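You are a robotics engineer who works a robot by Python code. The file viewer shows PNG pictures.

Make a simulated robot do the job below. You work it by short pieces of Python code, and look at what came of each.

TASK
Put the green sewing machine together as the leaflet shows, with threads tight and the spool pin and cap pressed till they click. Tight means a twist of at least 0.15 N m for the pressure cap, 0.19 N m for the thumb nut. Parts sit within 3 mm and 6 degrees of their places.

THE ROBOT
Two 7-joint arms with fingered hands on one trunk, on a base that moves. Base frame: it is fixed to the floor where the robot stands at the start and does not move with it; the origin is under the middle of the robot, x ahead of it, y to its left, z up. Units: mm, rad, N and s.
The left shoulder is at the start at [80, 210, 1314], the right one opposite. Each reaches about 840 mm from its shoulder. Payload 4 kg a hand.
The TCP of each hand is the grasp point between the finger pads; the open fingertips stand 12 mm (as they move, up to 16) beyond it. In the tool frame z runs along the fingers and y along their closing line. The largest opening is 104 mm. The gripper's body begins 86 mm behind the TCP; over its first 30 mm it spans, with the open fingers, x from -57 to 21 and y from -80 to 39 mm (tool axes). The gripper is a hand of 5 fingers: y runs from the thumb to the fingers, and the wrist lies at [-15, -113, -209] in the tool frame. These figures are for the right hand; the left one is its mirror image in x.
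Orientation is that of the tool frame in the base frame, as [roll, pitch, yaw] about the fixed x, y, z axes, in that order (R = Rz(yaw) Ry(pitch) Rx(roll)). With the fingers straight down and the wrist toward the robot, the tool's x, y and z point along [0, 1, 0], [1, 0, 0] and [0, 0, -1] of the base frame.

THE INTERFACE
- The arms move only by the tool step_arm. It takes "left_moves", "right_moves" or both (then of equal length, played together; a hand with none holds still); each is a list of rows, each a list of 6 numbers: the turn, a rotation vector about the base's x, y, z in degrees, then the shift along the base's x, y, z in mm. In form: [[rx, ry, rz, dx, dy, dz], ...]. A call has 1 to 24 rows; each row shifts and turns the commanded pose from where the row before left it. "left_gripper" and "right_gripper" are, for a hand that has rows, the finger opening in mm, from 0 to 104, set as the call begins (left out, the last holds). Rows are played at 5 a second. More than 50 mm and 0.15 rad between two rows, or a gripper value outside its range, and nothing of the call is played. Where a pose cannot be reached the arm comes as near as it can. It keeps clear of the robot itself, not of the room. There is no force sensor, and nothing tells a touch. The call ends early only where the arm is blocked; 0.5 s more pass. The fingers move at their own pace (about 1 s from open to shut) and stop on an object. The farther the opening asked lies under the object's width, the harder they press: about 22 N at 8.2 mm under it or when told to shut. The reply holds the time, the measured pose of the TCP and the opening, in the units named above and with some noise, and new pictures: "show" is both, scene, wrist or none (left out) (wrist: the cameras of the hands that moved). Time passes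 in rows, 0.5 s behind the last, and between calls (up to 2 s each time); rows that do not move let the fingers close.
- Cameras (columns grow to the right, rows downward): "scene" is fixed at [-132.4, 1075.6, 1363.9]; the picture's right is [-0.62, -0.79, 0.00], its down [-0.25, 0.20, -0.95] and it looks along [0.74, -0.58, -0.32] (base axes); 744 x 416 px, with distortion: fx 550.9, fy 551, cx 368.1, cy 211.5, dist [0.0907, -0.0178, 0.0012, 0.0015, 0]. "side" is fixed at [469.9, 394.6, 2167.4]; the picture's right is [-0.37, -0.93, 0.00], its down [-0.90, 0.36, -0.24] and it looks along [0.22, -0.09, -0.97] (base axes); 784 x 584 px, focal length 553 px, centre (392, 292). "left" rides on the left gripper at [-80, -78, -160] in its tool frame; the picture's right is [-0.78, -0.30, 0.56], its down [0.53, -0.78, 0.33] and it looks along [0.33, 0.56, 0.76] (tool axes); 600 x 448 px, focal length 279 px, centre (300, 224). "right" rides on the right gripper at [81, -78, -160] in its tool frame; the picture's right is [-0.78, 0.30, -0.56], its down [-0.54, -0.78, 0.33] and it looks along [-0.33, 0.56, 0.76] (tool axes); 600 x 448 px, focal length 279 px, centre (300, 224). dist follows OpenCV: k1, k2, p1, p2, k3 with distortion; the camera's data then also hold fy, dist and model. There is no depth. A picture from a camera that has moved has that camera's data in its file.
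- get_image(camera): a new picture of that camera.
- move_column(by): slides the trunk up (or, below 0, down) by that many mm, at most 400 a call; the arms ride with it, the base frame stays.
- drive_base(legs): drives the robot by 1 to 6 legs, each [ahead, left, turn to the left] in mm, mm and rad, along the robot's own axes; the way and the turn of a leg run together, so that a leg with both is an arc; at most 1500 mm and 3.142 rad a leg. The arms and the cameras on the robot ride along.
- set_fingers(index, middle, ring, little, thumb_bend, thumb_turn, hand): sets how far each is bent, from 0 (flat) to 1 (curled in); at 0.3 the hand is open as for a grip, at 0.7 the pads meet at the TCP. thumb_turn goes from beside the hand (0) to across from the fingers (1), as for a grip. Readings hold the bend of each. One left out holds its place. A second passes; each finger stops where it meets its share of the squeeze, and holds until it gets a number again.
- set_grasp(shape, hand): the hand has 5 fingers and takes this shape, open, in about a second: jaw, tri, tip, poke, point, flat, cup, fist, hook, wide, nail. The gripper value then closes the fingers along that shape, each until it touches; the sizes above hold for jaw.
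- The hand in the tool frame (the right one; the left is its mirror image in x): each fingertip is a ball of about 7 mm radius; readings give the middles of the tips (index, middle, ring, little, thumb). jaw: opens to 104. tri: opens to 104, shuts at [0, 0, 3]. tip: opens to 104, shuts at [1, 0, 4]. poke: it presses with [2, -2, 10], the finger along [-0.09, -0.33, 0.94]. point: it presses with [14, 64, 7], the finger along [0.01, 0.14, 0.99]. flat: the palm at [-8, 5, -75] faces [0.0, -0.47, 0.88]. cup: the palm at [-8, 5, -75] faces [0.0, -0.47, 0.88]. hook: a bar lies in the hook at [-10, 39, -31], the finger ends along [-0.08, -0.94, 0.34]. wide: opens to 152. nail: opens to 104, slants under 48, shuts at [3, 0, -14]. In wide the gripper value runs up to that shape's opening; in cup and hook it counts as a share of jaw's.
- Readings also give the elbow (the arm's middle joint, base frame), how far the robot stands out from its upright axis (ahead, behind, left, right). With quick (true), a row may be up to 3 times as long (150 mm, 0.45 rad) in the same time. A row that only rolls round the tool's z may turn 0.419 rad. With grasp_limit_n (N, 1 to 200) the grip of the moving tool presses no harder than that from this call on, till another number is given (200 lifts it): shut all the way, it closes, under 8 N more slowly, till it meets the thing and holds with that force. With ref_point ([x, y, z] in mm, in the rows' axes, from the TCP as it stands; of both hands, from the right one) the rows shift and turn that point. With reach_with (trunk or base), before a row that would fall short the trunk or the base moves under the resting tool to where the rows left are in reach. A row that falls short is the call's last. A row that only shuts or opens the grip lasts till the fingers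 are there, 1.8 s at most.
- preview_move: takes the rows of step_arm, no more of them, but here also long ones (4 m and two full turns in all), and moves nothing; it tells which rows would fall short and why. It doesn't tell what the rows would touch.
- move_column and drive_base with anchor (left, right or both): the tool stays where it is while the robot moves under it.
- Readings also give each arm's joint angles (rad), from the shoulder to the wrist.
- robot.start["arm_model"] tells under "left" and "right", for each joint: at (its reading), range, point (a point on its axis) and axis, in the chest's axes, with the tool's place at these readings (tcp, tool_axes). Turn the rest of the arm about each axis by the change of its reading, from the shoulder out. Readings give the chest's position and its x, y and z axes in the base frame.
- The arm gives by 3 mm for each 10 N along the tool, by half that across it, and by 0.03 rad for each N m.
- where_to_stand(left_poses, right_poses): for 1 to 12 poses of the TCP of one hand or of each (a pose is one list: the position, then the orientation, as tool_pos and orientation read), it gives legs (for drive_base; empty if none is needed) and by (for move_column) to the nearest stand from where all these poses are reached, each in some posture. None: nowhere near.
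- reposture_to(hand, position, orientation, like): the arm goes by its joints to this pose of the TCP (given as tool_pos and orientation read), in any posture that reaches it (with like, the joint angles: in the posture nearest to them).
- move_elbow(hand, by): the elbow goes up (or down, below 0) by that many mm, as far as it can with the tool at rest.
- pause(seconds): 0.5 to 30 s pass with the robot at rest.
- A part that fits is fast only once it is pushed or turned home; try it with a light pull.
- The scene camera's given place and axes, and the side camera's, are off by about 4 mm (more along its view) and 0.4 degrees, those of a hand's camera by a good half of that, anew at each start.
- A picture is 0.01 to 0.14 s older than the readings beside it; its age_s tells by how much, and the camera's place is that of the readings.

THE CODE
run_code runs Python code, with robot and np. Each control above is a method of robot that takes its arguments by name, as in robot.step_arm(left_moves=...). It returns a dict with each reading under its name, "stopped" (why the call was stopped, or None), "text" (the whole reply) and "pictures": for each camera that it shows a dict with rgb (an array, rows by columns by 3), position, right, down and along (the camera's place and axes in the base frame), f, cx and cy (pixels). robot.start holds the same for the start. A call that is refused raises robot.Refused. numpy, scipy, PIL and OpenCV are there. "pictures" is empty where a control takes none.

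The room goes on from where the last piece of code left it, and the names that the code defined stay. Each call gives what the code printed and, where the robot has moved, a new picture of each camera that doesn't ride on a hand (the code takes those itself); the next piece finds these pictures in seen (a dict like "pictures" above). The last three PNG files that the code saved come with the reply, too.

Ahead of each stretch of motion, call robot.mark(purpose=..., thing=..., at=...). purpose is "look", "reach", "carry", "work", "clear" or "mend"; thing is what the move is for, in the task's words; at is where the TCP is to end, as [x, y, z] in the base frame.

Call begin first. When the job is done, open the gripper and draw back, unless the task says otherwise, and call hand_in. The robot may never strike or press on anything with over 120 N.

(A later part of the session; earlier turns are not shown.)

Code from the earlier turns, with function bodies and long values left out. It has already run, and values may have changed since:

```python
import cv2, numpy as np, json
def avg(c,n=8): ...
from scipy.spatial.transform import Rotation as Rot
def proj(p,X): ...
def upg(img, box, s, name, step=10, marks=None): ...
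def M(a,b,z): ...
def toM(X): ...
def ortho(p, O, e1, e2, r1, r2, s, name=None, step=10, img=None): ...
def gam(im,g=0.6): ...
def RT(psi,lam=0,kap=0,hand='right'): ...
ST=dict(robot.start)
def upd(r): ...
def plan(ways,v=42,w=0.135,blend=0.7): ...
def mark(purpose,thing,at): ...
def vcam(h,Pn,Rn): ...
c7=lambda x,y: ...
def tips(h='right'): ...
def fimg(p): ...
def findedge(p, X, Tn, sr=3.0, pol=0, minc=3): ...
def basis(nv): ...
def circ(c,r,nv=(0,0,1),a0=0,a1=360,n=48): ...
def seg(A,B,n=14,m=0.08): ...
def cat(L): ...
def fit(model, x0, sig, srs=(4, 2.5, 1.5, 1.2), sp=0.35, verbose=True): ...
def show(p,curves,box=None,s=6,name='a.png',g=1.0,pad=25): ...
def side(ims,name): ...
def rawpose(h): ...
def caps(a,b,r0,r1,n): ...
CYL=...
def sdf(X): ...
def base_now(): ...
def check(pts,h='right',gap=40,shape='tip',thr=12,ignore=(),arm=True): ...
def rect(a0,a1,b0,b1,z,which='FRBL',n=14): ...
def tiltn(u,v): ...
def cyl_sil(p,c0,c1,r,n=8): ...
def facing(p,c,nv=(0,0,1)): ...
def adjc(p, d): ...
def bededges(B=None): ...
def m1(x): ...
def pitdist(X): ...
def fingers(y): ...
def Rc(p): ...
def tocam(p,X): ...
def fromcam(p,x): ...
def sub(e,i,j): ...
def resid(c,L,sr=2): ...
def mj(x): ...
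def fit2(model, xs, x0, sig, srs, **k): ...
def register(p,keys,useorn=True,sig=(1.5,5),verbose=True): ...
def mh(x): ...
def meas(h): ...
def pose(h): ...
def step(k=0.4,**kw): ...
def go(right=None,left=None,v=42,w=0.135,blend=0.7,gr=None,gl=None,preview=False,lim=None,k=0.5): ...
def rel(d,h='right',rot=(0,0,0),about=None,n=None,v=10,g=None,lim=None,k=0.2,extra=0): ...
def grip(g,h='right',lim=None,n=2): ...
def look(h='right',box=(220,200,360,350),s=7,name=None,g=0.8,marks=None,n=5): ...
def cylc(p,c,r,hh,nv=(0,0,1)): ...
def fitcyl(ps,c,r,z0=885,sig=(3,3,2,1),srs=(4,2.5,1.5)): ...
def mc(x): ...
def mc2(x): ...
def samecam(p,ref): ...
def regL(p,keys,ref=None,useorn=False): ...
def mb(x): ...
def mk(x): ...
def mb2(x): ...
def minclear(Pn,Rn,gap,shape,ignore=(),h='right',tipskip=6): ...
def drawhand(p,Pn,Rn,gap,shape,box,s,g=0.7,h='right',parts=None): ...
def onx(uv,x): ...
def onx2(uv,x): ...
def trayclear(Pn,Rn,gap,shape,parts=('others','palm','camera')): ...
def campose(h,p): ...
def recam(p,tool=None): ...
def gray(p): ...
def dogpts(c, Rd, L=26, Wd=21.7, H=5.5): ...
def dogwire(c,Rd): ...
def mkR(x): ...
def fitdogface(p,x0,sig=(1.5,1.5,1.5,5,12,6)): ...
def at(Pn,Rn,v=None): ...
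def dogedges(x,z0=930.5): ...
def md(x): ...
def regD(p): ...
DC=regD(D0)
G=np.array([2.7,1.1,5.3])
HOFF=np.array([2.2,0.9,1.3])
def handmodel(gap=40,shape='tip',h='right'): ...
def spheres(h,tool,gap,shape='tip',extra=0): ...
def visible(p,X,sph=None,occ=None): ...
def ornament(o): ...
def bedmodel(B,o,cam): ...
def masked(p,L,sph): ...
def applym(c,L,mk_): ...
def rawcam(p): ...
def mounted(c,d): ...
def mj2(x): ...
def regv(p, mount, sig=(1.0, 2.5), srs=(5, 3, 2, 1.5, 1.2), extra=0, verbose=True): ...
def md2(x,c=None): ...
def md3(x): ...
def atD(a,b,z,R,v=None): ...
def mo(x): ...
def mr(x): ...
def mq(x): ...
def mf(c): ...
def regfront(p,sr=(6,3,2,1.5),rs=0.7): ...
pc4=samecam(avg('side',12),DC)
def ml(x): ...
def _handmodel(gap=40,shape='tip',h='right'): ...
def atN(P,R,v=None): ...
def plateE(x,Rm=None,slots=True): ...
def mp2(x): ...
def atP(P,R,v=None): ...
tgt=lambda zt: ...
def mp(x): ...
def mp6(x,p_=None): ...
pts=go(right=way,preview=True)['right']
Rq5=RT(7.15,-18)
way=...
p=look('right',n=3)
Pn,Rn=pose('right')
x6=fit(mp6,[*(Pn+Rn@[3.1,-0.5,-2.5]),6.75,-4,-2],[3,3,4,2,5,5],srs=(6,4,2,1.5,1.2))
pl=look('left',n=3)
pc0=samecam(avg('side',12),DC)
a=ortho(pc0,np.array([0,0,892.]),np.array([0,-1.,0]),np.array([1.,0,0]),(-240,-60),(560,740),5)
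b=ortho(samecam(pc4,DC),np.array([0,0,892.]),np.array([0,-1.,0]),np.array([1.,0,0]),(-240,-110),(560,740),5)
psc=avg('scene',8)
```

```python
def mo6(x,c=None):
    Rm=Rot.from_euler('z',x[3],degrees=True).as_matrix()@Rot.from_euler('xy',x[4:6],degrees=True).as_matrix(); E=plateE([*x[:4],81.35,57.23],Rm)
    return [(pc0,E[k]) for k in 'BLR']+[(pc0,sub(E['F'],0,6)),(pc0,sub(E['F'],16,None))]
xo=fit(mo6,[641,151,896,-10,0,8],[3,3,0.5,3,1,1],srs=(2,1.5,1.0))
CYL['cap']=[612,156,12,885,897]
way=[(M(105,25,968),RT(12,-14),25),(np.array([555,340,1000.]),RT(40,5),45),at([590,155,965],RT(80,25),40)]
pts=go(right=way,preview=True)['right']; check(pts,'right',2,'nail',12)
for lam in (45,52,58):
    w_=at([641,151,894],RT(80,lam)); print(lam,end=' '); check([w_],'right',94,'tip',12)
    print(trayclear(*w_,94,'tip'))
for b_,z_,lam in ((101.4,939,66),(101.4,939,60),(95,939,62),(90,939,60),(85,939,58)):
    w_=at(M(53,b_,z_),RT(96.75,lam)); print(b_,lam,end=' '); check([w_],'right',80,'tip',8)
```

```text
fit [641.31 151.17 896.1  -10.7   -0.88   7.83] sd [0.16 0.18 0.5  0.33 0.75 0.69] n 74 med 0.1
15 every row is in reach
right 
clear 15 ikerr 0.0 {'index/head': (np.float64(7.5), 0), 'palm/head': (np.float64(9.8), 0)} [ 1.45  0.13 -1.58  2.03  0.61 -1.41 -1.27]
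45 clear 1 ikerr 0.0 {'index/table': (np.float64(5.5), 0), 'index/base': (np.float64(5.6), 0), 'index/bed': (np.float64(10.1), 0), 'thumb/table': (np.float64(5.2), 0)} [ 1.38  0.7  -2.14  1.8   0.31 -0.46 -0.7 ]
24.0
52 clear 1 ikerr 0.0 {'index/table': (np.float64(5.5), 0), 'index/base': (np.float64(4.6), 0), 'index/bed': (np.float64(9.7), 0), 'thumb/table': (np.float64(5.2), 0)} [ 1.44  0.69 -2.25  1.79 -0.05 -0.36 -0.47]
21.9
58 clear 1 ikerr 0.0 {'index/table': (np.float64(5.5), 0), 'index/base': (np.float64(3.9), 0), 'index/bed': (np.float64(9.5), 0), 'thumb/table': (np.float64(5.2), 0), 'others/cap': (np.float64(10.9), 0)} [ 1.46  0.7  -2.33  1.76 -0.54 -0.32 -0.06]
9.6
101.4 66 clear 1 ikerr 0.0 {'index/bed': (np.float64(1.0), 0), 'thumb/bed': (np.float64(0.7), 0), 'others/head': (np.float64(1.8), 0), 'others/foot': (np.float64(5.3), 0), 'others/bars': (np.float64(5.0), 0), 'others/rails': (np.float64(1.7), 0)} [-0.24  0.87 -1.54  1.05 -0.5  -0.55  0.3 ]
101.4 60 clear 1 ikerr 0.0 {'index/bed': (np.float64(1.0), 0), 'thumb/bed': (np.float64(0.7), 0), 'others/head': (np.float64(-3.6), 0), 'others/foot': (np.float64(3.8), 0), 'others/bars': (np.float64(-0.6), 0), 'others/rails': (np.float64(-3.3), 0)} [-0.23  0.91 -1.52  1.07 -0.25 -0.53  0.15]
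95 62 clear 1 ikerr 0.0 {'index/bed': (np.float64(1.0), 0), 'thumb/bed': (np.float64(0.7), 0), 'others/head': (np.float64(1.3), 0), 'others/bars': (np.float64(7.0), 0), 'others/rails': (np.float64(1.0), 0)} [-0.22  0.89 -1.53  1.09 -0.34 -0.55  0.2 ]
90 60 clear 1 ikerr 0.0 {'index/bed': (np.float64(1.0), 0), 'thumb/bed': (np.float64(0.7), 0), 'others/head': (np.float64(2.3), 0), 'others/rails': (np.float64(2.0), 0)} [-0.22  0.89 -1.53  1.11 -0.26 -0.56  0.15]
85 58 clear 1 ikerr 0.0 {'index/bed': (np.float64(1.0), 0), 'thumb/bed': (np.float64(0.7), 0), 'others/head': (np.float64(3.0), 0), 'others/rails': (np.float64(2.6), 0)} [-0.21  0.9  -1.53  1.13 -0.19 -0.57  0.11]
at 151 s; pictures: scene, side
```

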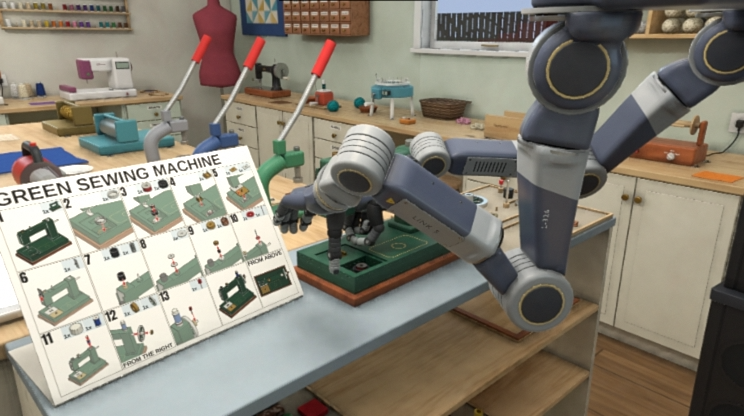

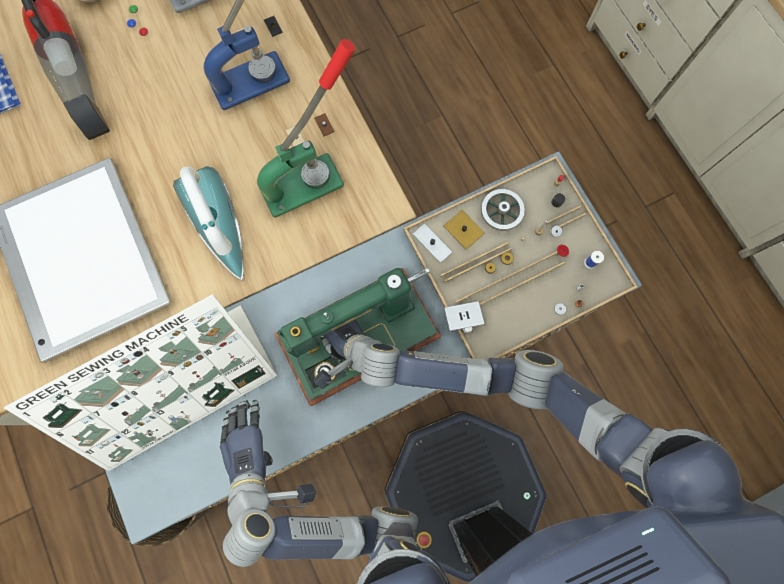

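```python
way=[(M(108,20,962),RT(12,-14),25),(np.array([555,340,995.]),RT(42,8),45),at([605,158,950],RT(80,36),40)]
check(plan({'right':way})['right'],'right',2,'nail',12)
mark('mend','needle plate',at([641,151,894],RT(80,54))[0])
r=go(right=way,gr=60)
r=upd(robot.set_grasp(shape='tip',hand='right')); print(r['right_finger_gap'],tips('right')[[0,4]])
p=look('right'); E=plateE([*xo[:4],81.35,57.23],Rot.from_euler('z',xo[3],degrees=True).as_matrix()@Rot.from_euler('xy',xo[4:6],degrees=True).as_matrix())
show(p,list(E.values()),s=7,name='a.png',g=0.8,pad=30);
```

```text
clear 16 ikerr 0.0 {'index/head': (np.float64(7.9), 0), 'palm/head': (np.float64(10.1), 0)} [ 1.43  0.65 -2.    2.03  0.57 -0.83 -0.86]
right n 16 at [603.6 156.4 957. ] err [-0.3 -0.7  1.1] [ 0.04 -0.03  0.27] gap 59.8 q [ 0.87 -0.2  -0.84  2.03  0.47 -1.27 -1.7 ] elb [ 198.   90. 1020.]
94.9 [[  0.   54.9   3. ]
 [  1.6 -58.4   1.8]]
at 156 s; pictures: scene, side, a.png
```

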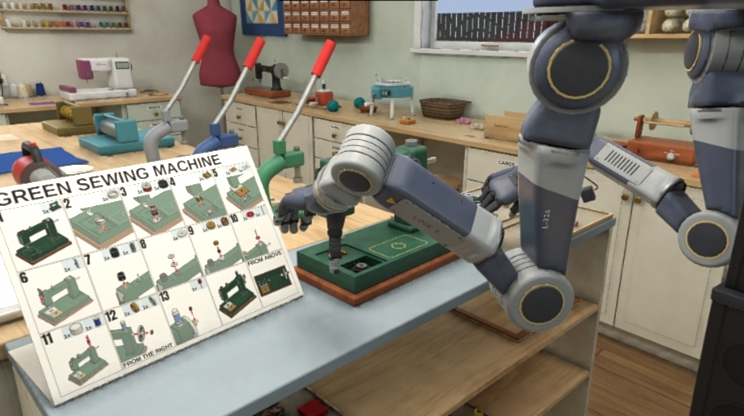

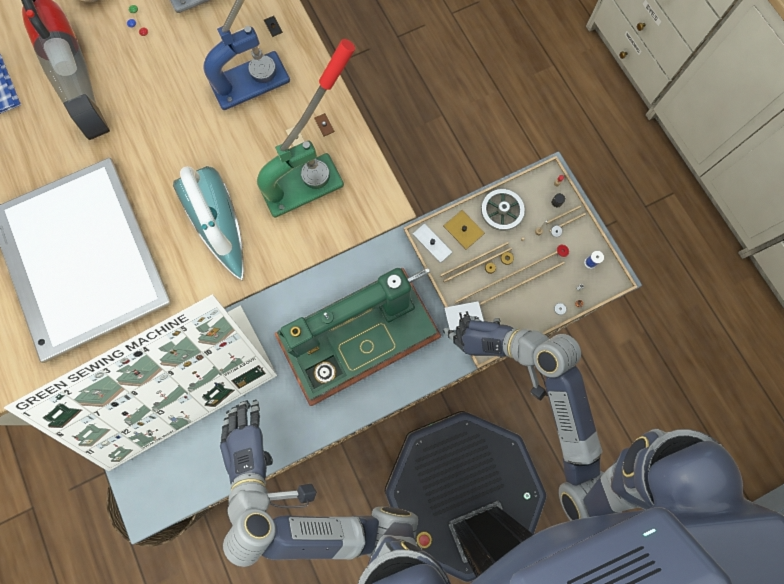

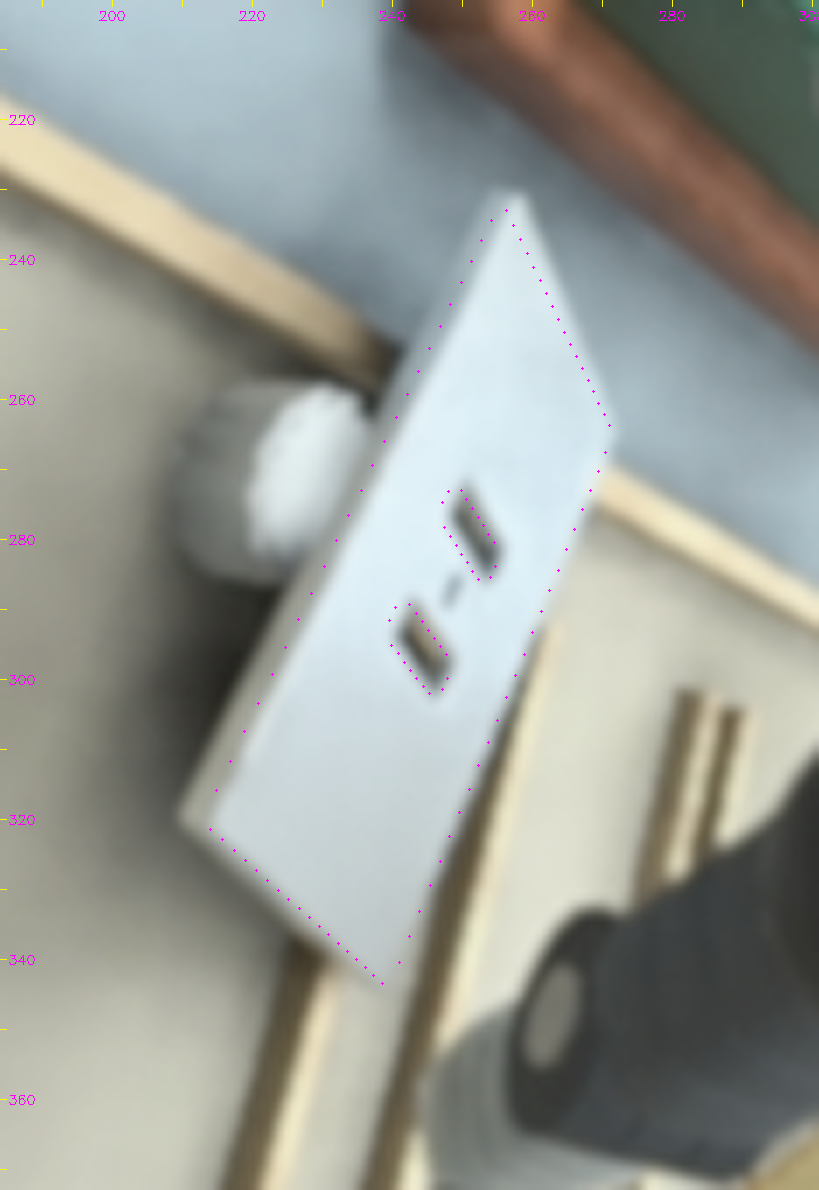

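```python
def Rpl(x): return Rot.from_euler('z',x[3],degrees=True).as_matrix()@Rot.from_euler('xy',x[4:6],degrees=True).as_matrix()
def mt(x,p_=None):
    p_=p_ or p; Rm=Rpl(x); E=plateE([*x[:4],81.35,57.23],Rm); lo=lambda e:(e[0]-x[6]*Rm[:,2],e[1])
    return [(p_,E[k]) for k in 'BL']+[(p_,E['F']),(p_,lo(E['F'])),(p_,lo(E['R']))]+[(p_,E[k]) for k in ('s11','s-11','s1-1','s-1-1','e11','e-11')]
x7=fit(mt,[640,151,897,-10.7,0,8,3.3],[3,3,3,1,3,3,0.7],srs=(3,2,1.5,1.2))
Rm=Rpl(x7); c=np.array(x7[:3])-x7[6]/2*Rm[:,2]
for n_,v_ in (('L',[0,40.7,0]),('R',[0,-40.7,0]),('F',[-28.6,0,0]),('B',[28.6,0,0])): print(n_,(c+Rm@v_).round(1))
# tray floor in this view: the foot of the cap and the rails
show(p,[e[1] for e in mt(x7)],s=8,name='a.png',g=0.8,pad=12); print(robot.get_image(camera='right')['pictures']['right'].keys()); print(pose('right')[0]+pose('right')[1]@G)
```

```text
fit [638.26 151.04 899.16 -11.55  -0.68   9.09   3.48] sd [0.58 0.12 0.4  0.26 0.2  0.13 0.1 ] n 133 med 0.18
L [646.1 191.  897. ]
R [629.9 111.2 897.9]
F [610.3 156.7 902. ]
B [665.7 145.4 892.9]
dict_keys(['position', 'right', 'down', 'along', 'f', 'cx', 'cy', 'age_s', 'rgb'])
[604.866 157.666 950.567]
at 156 s; pictures: a.png
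```

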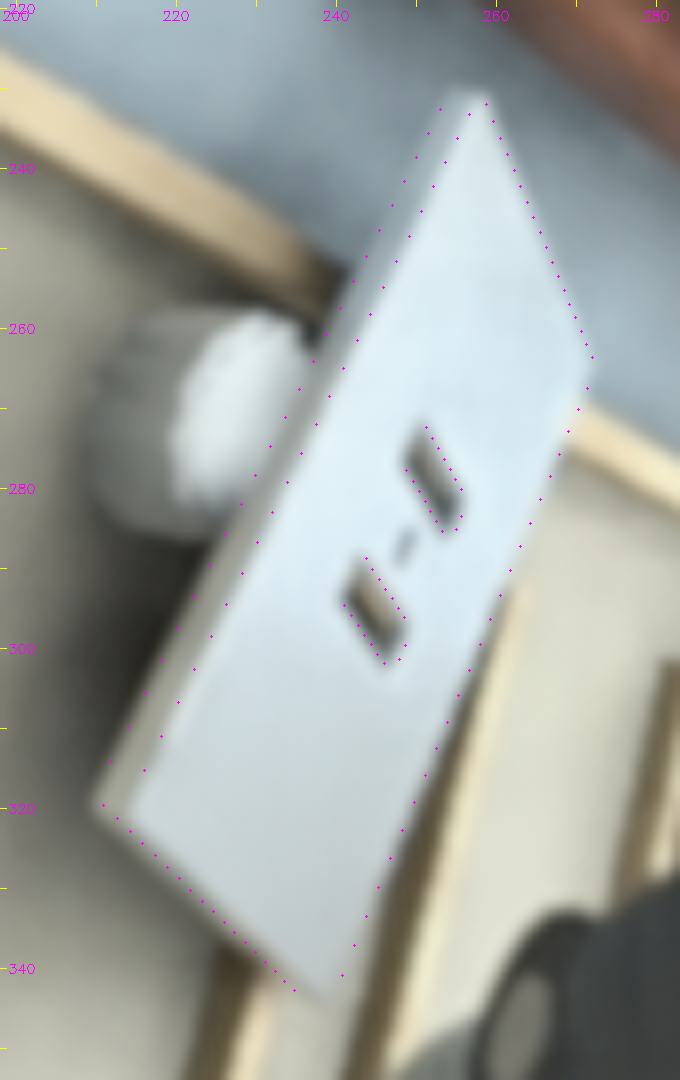

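```python
Cp=np.array([639.3,151,896.7]); Rg=RT(78.6,54)
way=[at(Cp+[-5,1,20],RT(78.6,51),20),at(Cp+[0,0,8],Rg,10)]
check(plan({'right':way})['right'],'right',92,'tip',8)
mark('mend','needle plate',at(Cp,Rg)[0])
r=go(right=way,gr=91); print(tips('right')[[0,4]])
p=look('right'); Pn,Rn=pose('right'); T=tips('right')
def mt2(x,p_=None):
    p_=p_ or p; Rm=Rpl(x); E=plateE([*x[:4],81.35,57.23],Rm); lo=lambda e:(e[0]-3.5*Rm[:,2],e[1])
    return [(p_,E['L']),(p_,sub(E['B'],0,16)),(p_,E['F']),(p_,lo(E['F'])),(p_,sub(lo(E['R']),10,None)),(p_,seg(np.array(x[:3])+Rm@[-28.6,40.7,0],np.array(x[:3])+Rm@[-28.6,40.7,-3.5],3,0.3)),(p_,seg(np.array(x[:3])+Rm@[-28.6,-40.7,0],np.array(x[:3])+Rm@[-28.6,-40.7,-3.5],3,0.3))]
a=show(p,[e[1] for e in mt2(x7[:6]+[1,0,-0.7,0,0,0])]+[np.array([Pn+Rn@(T[0]+HOFF),Pn+Rn@(T[4]+HOFF)])],box=(215,190,335,380),s=6,name=None,g=0.8); b=upg(gam(p['rgb'],0.8),(215,190,335,380),6,None); side([a,b],'a.png')
```

```text
clear 5 ikerr 0.0 {} [ 0.81 -0.38 -0.66  1.82  0.7  -0.81 -2.29]
right n 5 at [637.4 149.  908.1] err [ 1.  -1.5 -1.9] [ 0.13  0.28 -0.06] gap 88.2 q [ 0.82 -0.38 -0.66  1.82  0.7  -0.82 -2.29] elb [ 159.  126. 1041.]
[[ -0.3  45.    6.1]
 [ -0.2 -43.8   4.5]]
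at 157 s; pictures: scene, side, a.png
```

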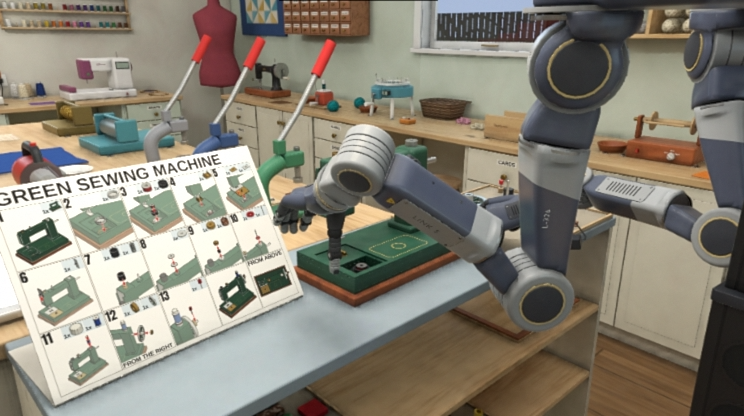

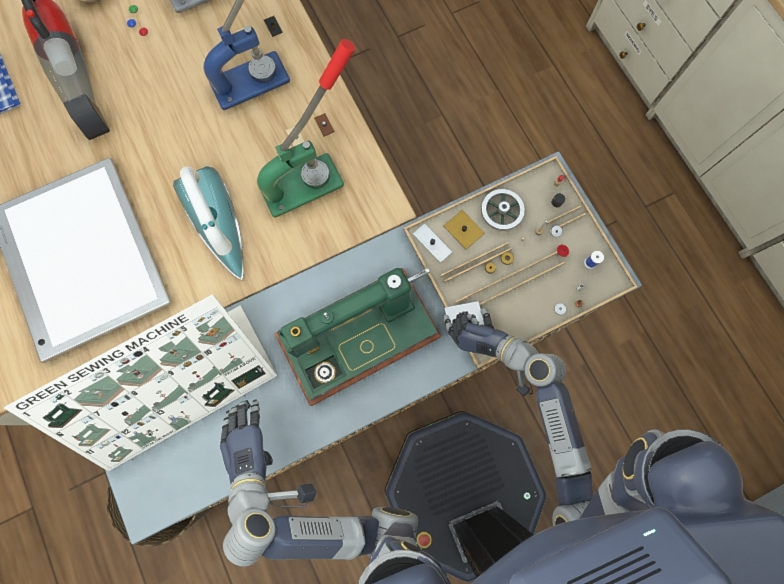

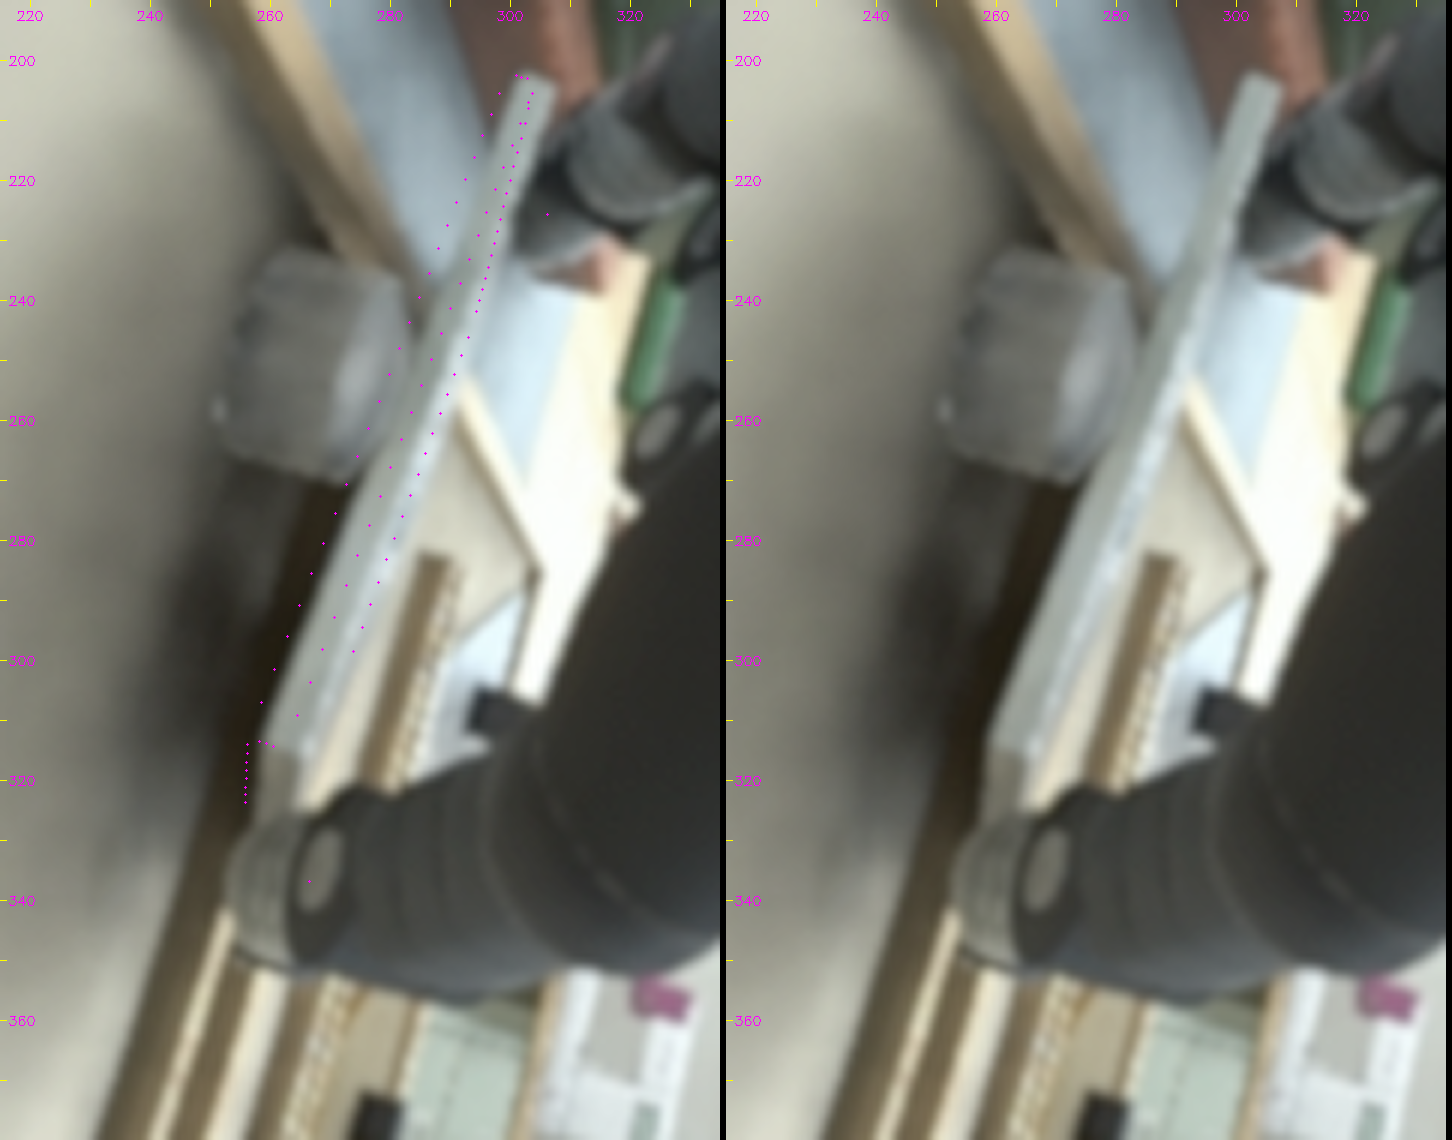

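```python
def refresh():
    r=robot.preview_move(right_moves=[[0]*6]); 
    for k,v in r.items():
        if k.endswith(('fingertips','finger_gap','bend','shape')): ST[k]=v
    return r
r=refresh(); print(r['text'][:1500])
p_=p; p=look('right'); Pn,Rn=pose('right'); T=tips('right')
a=upg(gam(p_['rgb'],0.7),(235,180,350,380),5,None); b=upg(gam(p['rgb'],0.7),(235,180,350,380),5,None,marks=proj(p,np.array([Pn+Rn@(T[0]+HOFF),Pn+Rn@(T[4]+HOFF)])))
pc0=samecam(avg('side',12),DC); c=ortho(pc0,np.array([0,0,900.]),np.array([0,-1.,0]),np.array([1.,0,0]),(-230,-70),(560,700),4); side([a,b,c],'a.png')
```

```text
every row is in reach
right fingertips at the last pose, as now bent (base frame): [[650.0, 193.0, 907.0], [600.0, 153.0, 947.0], [603.0, 149.0, 965.0], [604.0, 148.0, 978.0], [631.0, 106.0, 908.0]]
at 157 s; pictures: scene, side, a.png
```

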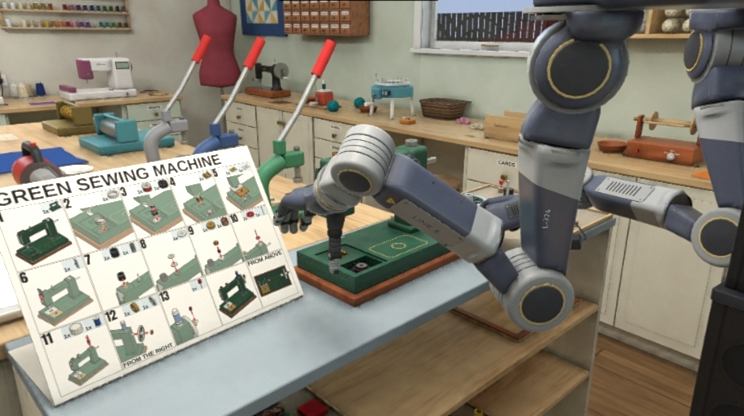

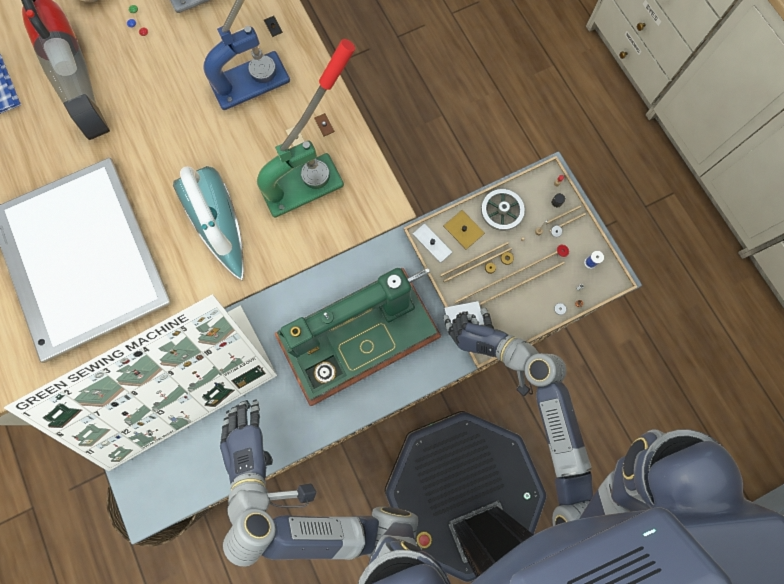

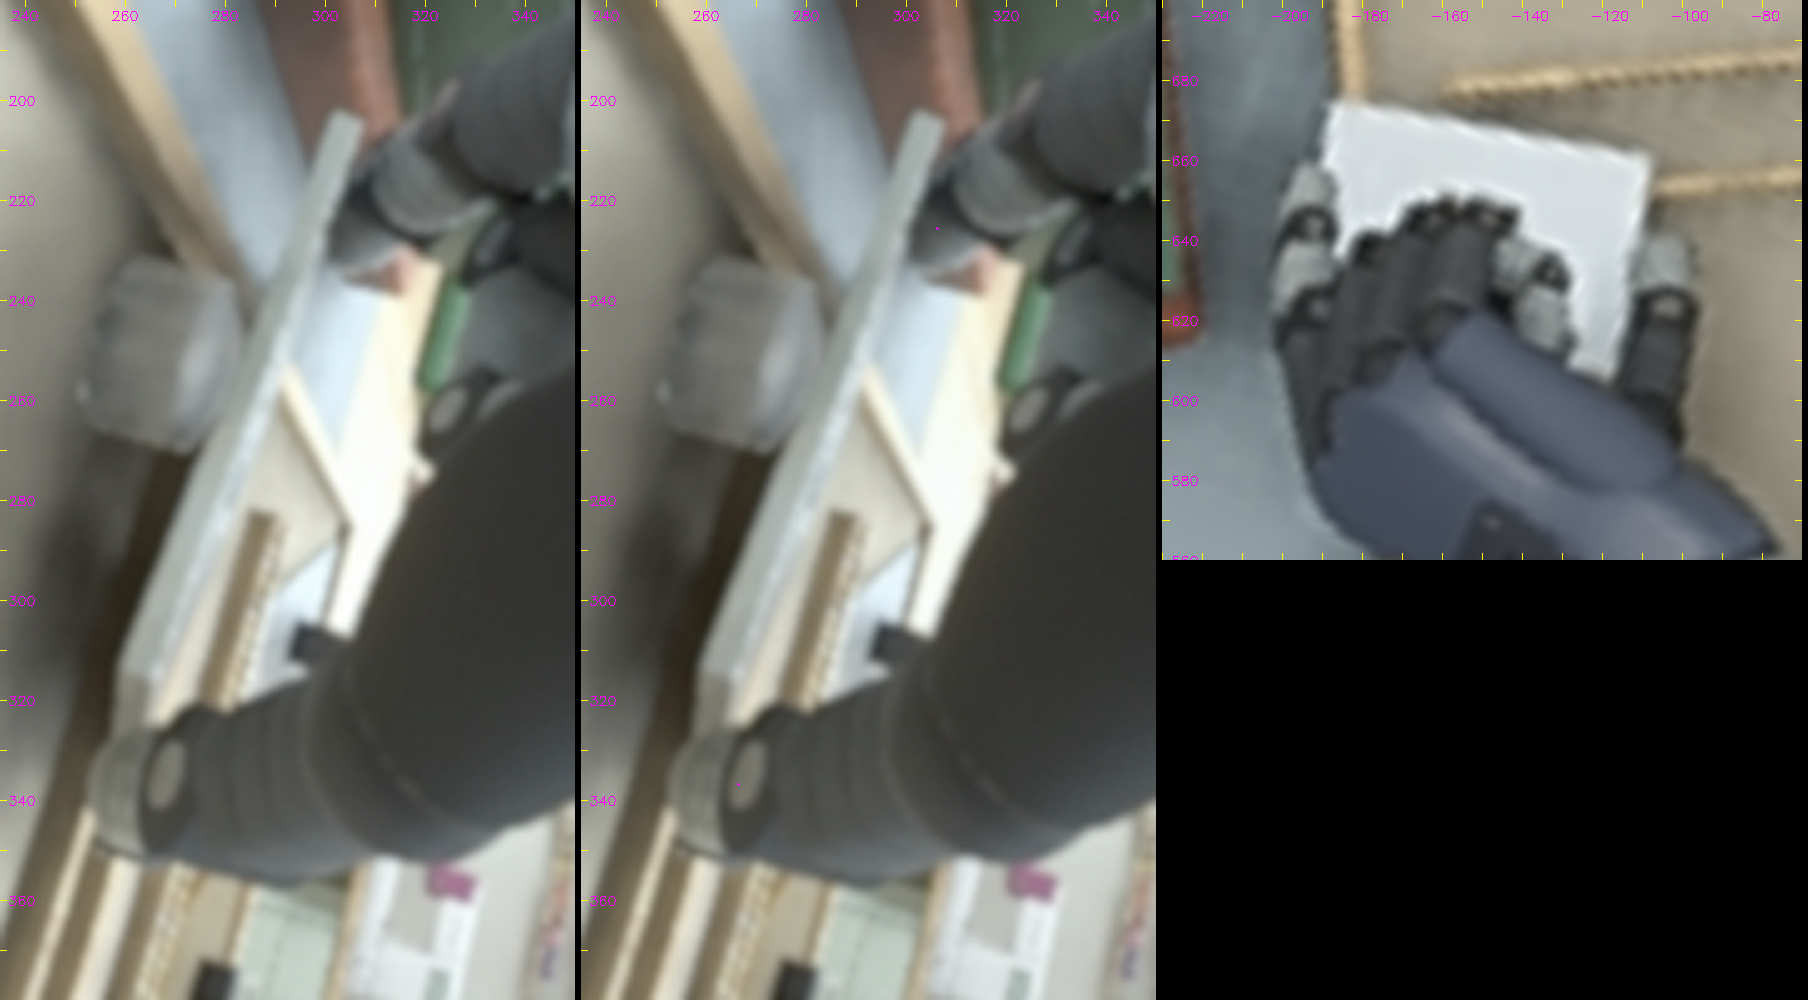

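```python
print(ST['right_bend'])
r=grip(100,n=1); print(ST['right_bend'])
p=look('right'); Pn,Rn=pose('right'); T=tips('right')
x8=fit(mt2,x7[:6]+[1,0,1,0,0,0],[2,2,3,0.7,2,2],srs=(3,2,1.5,1.2)); Rm=Rpl(x8); c=np.array(x8[:3])-1.75*Rm[:,2]
for i in (0,4): print(i,Rm.T@(Pn+Rn@(T[i]+HOFF)-c))
a=show(p,[e[1] for e in mt2(x8)]+[np.array([Pn+Rn@(T[0]+HOFF),Pn+Rn@(T[4]+HOFF)])],box=(225,180,345,390),s=5,name='a.png',g=0.7)
```

```text
[0.39, 0.95, 0.97, 0.98, 0.37, 0.99]
gap 96.7 tips [-0.1, 54.9, 3.2] [0.1, -58.0, 1.9] dev [-0.7 -0.8 -0.3]
[0.32, 0.93, 0.95, 0.96, 0.17, 0.98]
fit [637.88 150.56 899.79 -11.46  -0.16   9.21] sd [0.76 0.34 0.17 0.48 0.15 0.11] n 80 med 0.19
0 [ 0.774 54.772  7.016]
4 [ -0.402 -58.13    7.059]
at 159 s; pictures: scene, side, a.png
```

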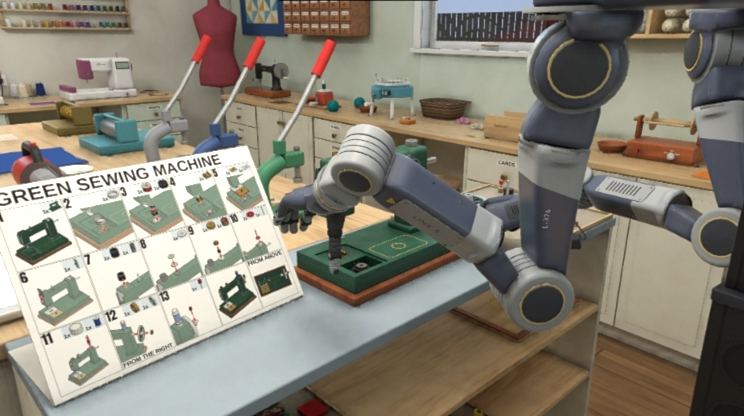

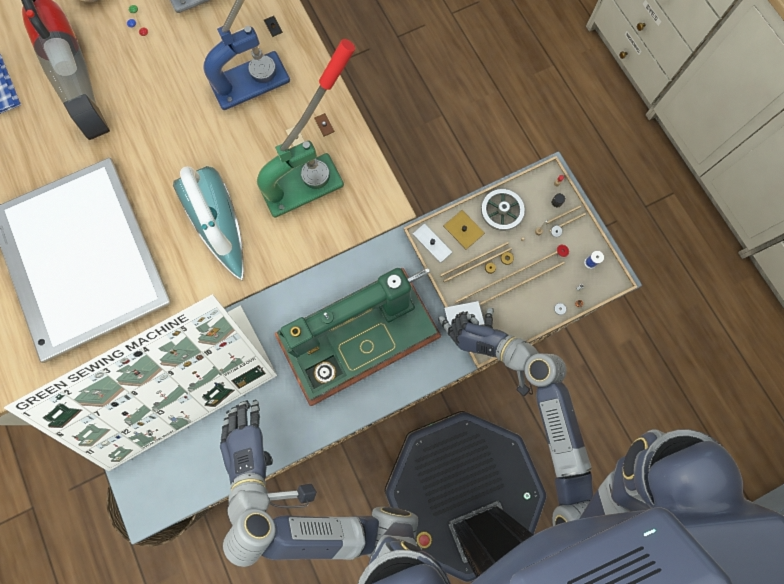

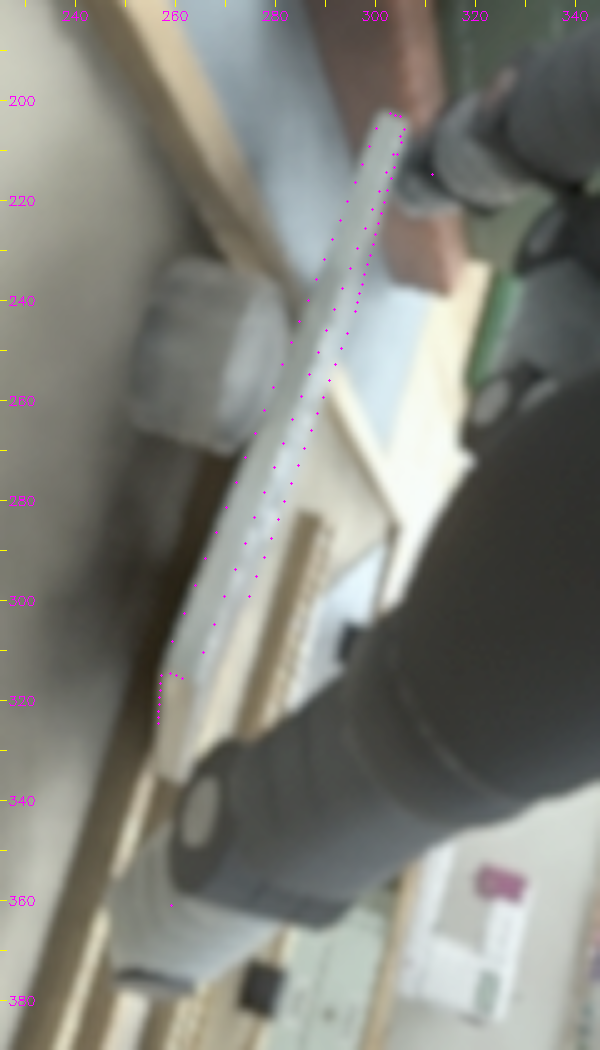

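```python
d=Rm@np.array([-2.0,0.3,-7.0])
mark('mend','needle plate',pose('right')[0]+d)
r=step(k=0,right_moves=[[0,0,0,*map(float,d*0.6)],[0,0,0,*map(float,d*0.4)]]); print(step.dev.round(1))
def plrel(x0,sig=(2,2,2,0.7,2,2),srs=(3,2,1.5,1.2)):
    global p,Pn,Rn,T
    p=look('right',n=3); Pn,Rn=pose('right'); T=tips('right')
    x=fit(mt2,x0,sig,srs=srs); Rm=Rpl(x); c=np.array(x[:3])-1.75*Rm[:,2]
    print('index',(Rm.T@(Pn+Rn@(T[0]+HOFF)-c)).round(1),'thumb',(Rm.T@(Pn+Rn@(T[4]+HOFF)-c)).round(1),T[[0,4]].tolist(),ST['right_finger_gap'])
    im=show(p,[e[1] for e in mt2(x)]+[np.array([Pn+Rn@(T[0]+HOFF),Pn+Rn@(T[4]+HOFF)])],box=(235,185,345,390),s=5,name=None,g=0.7)
    return x,im
x9,a=plrel(x8); side([a,upg(gam(p['rgb'],0.7),(235,185,345,390),5,None)],'a.png')
```

```text
[-0.   0.5  0.8]
fit [637.75 149.55 898.72 -11.38   0.52  10.85] sd [0.91 0.42 0.16 0.59 0.15 0.1 ] n 88 med 0.38
index [-1.4 56.1  0.4] thumb [ -2.7 -56.8   1.7] [[-0.1, 54.9, 3.2], [0.1, -58.0, 1.9]] 96.7
at 159 s; pictures: scene, side, a.png
```

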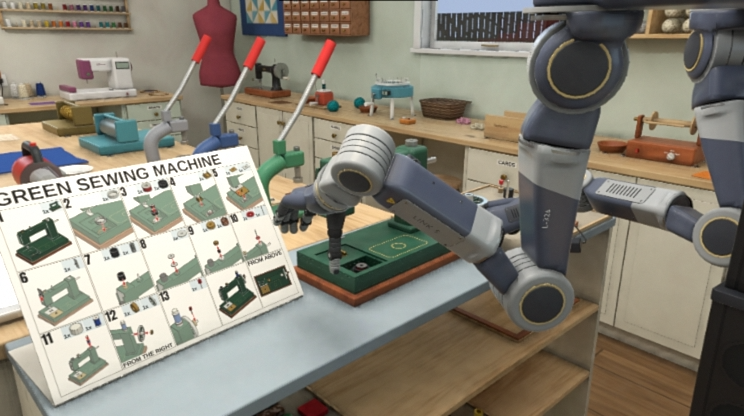

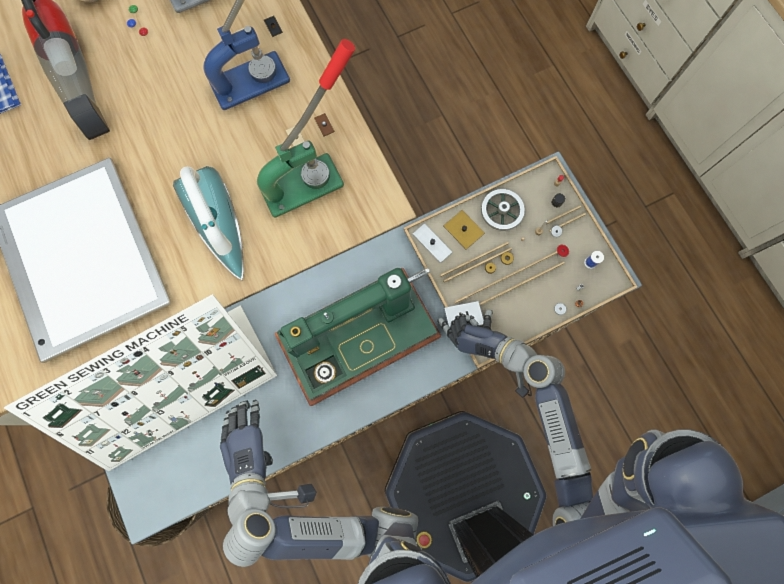

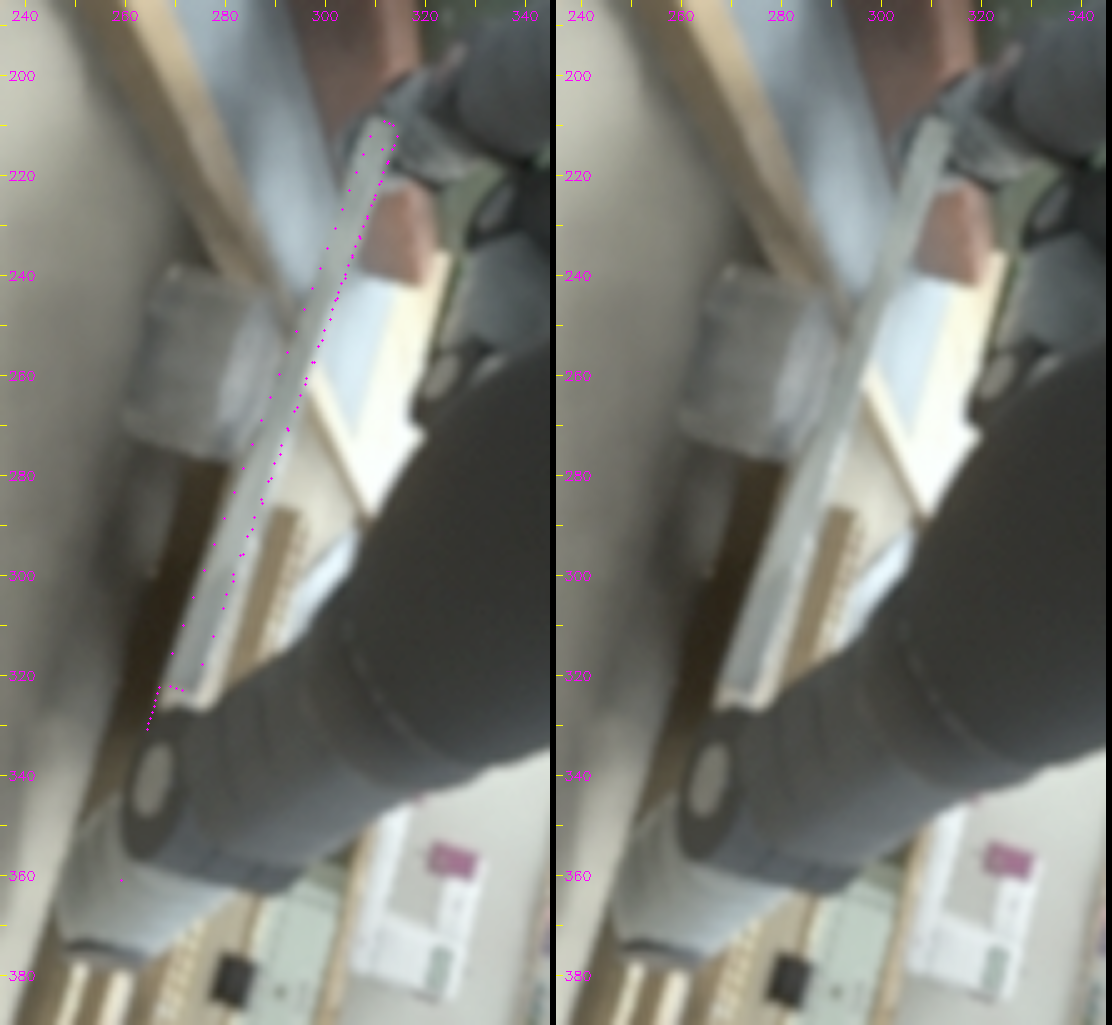

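```python
r=step(k=0,right_moves=[[0,0,0,0,0,-0.4],[0]*6],right_gripper=60,grasp_limit_n=7); print(step.dev.round(1))
x10,a=plrel([*x9[:3]+[0,0,0.7],-11.4,0,9.2],sig=(2,2,2,0.7,2,0.3)); 
pc0=samecam(avg('side',12),DC); c=ortho(pc0,np.array([0,0,898.]),np.array([0,-1.,0]),np.array([1.,0,0]),(-230,-70),(560,700),4)
side([a,upg(gam(p['rgb'],0.7),(235,185,345,390),5,None),c],'a.png')
```

```text
[0.3 0.2 1.5]
fit [635.67 150.65 898.84 -11.77  -0.18   8.74] sd [0.88 0.4  0.18 0.55 0.14 0.14] n 76 med 0.35
index [ 2.4 46.7 -0.2] thumb [  2.  -45.3   1. ] [[0.0, 46.2, 5.3], [-0.9, -45.8, 3.8]] 85.5
at 161 s; pictures: scene, side, a.png
```

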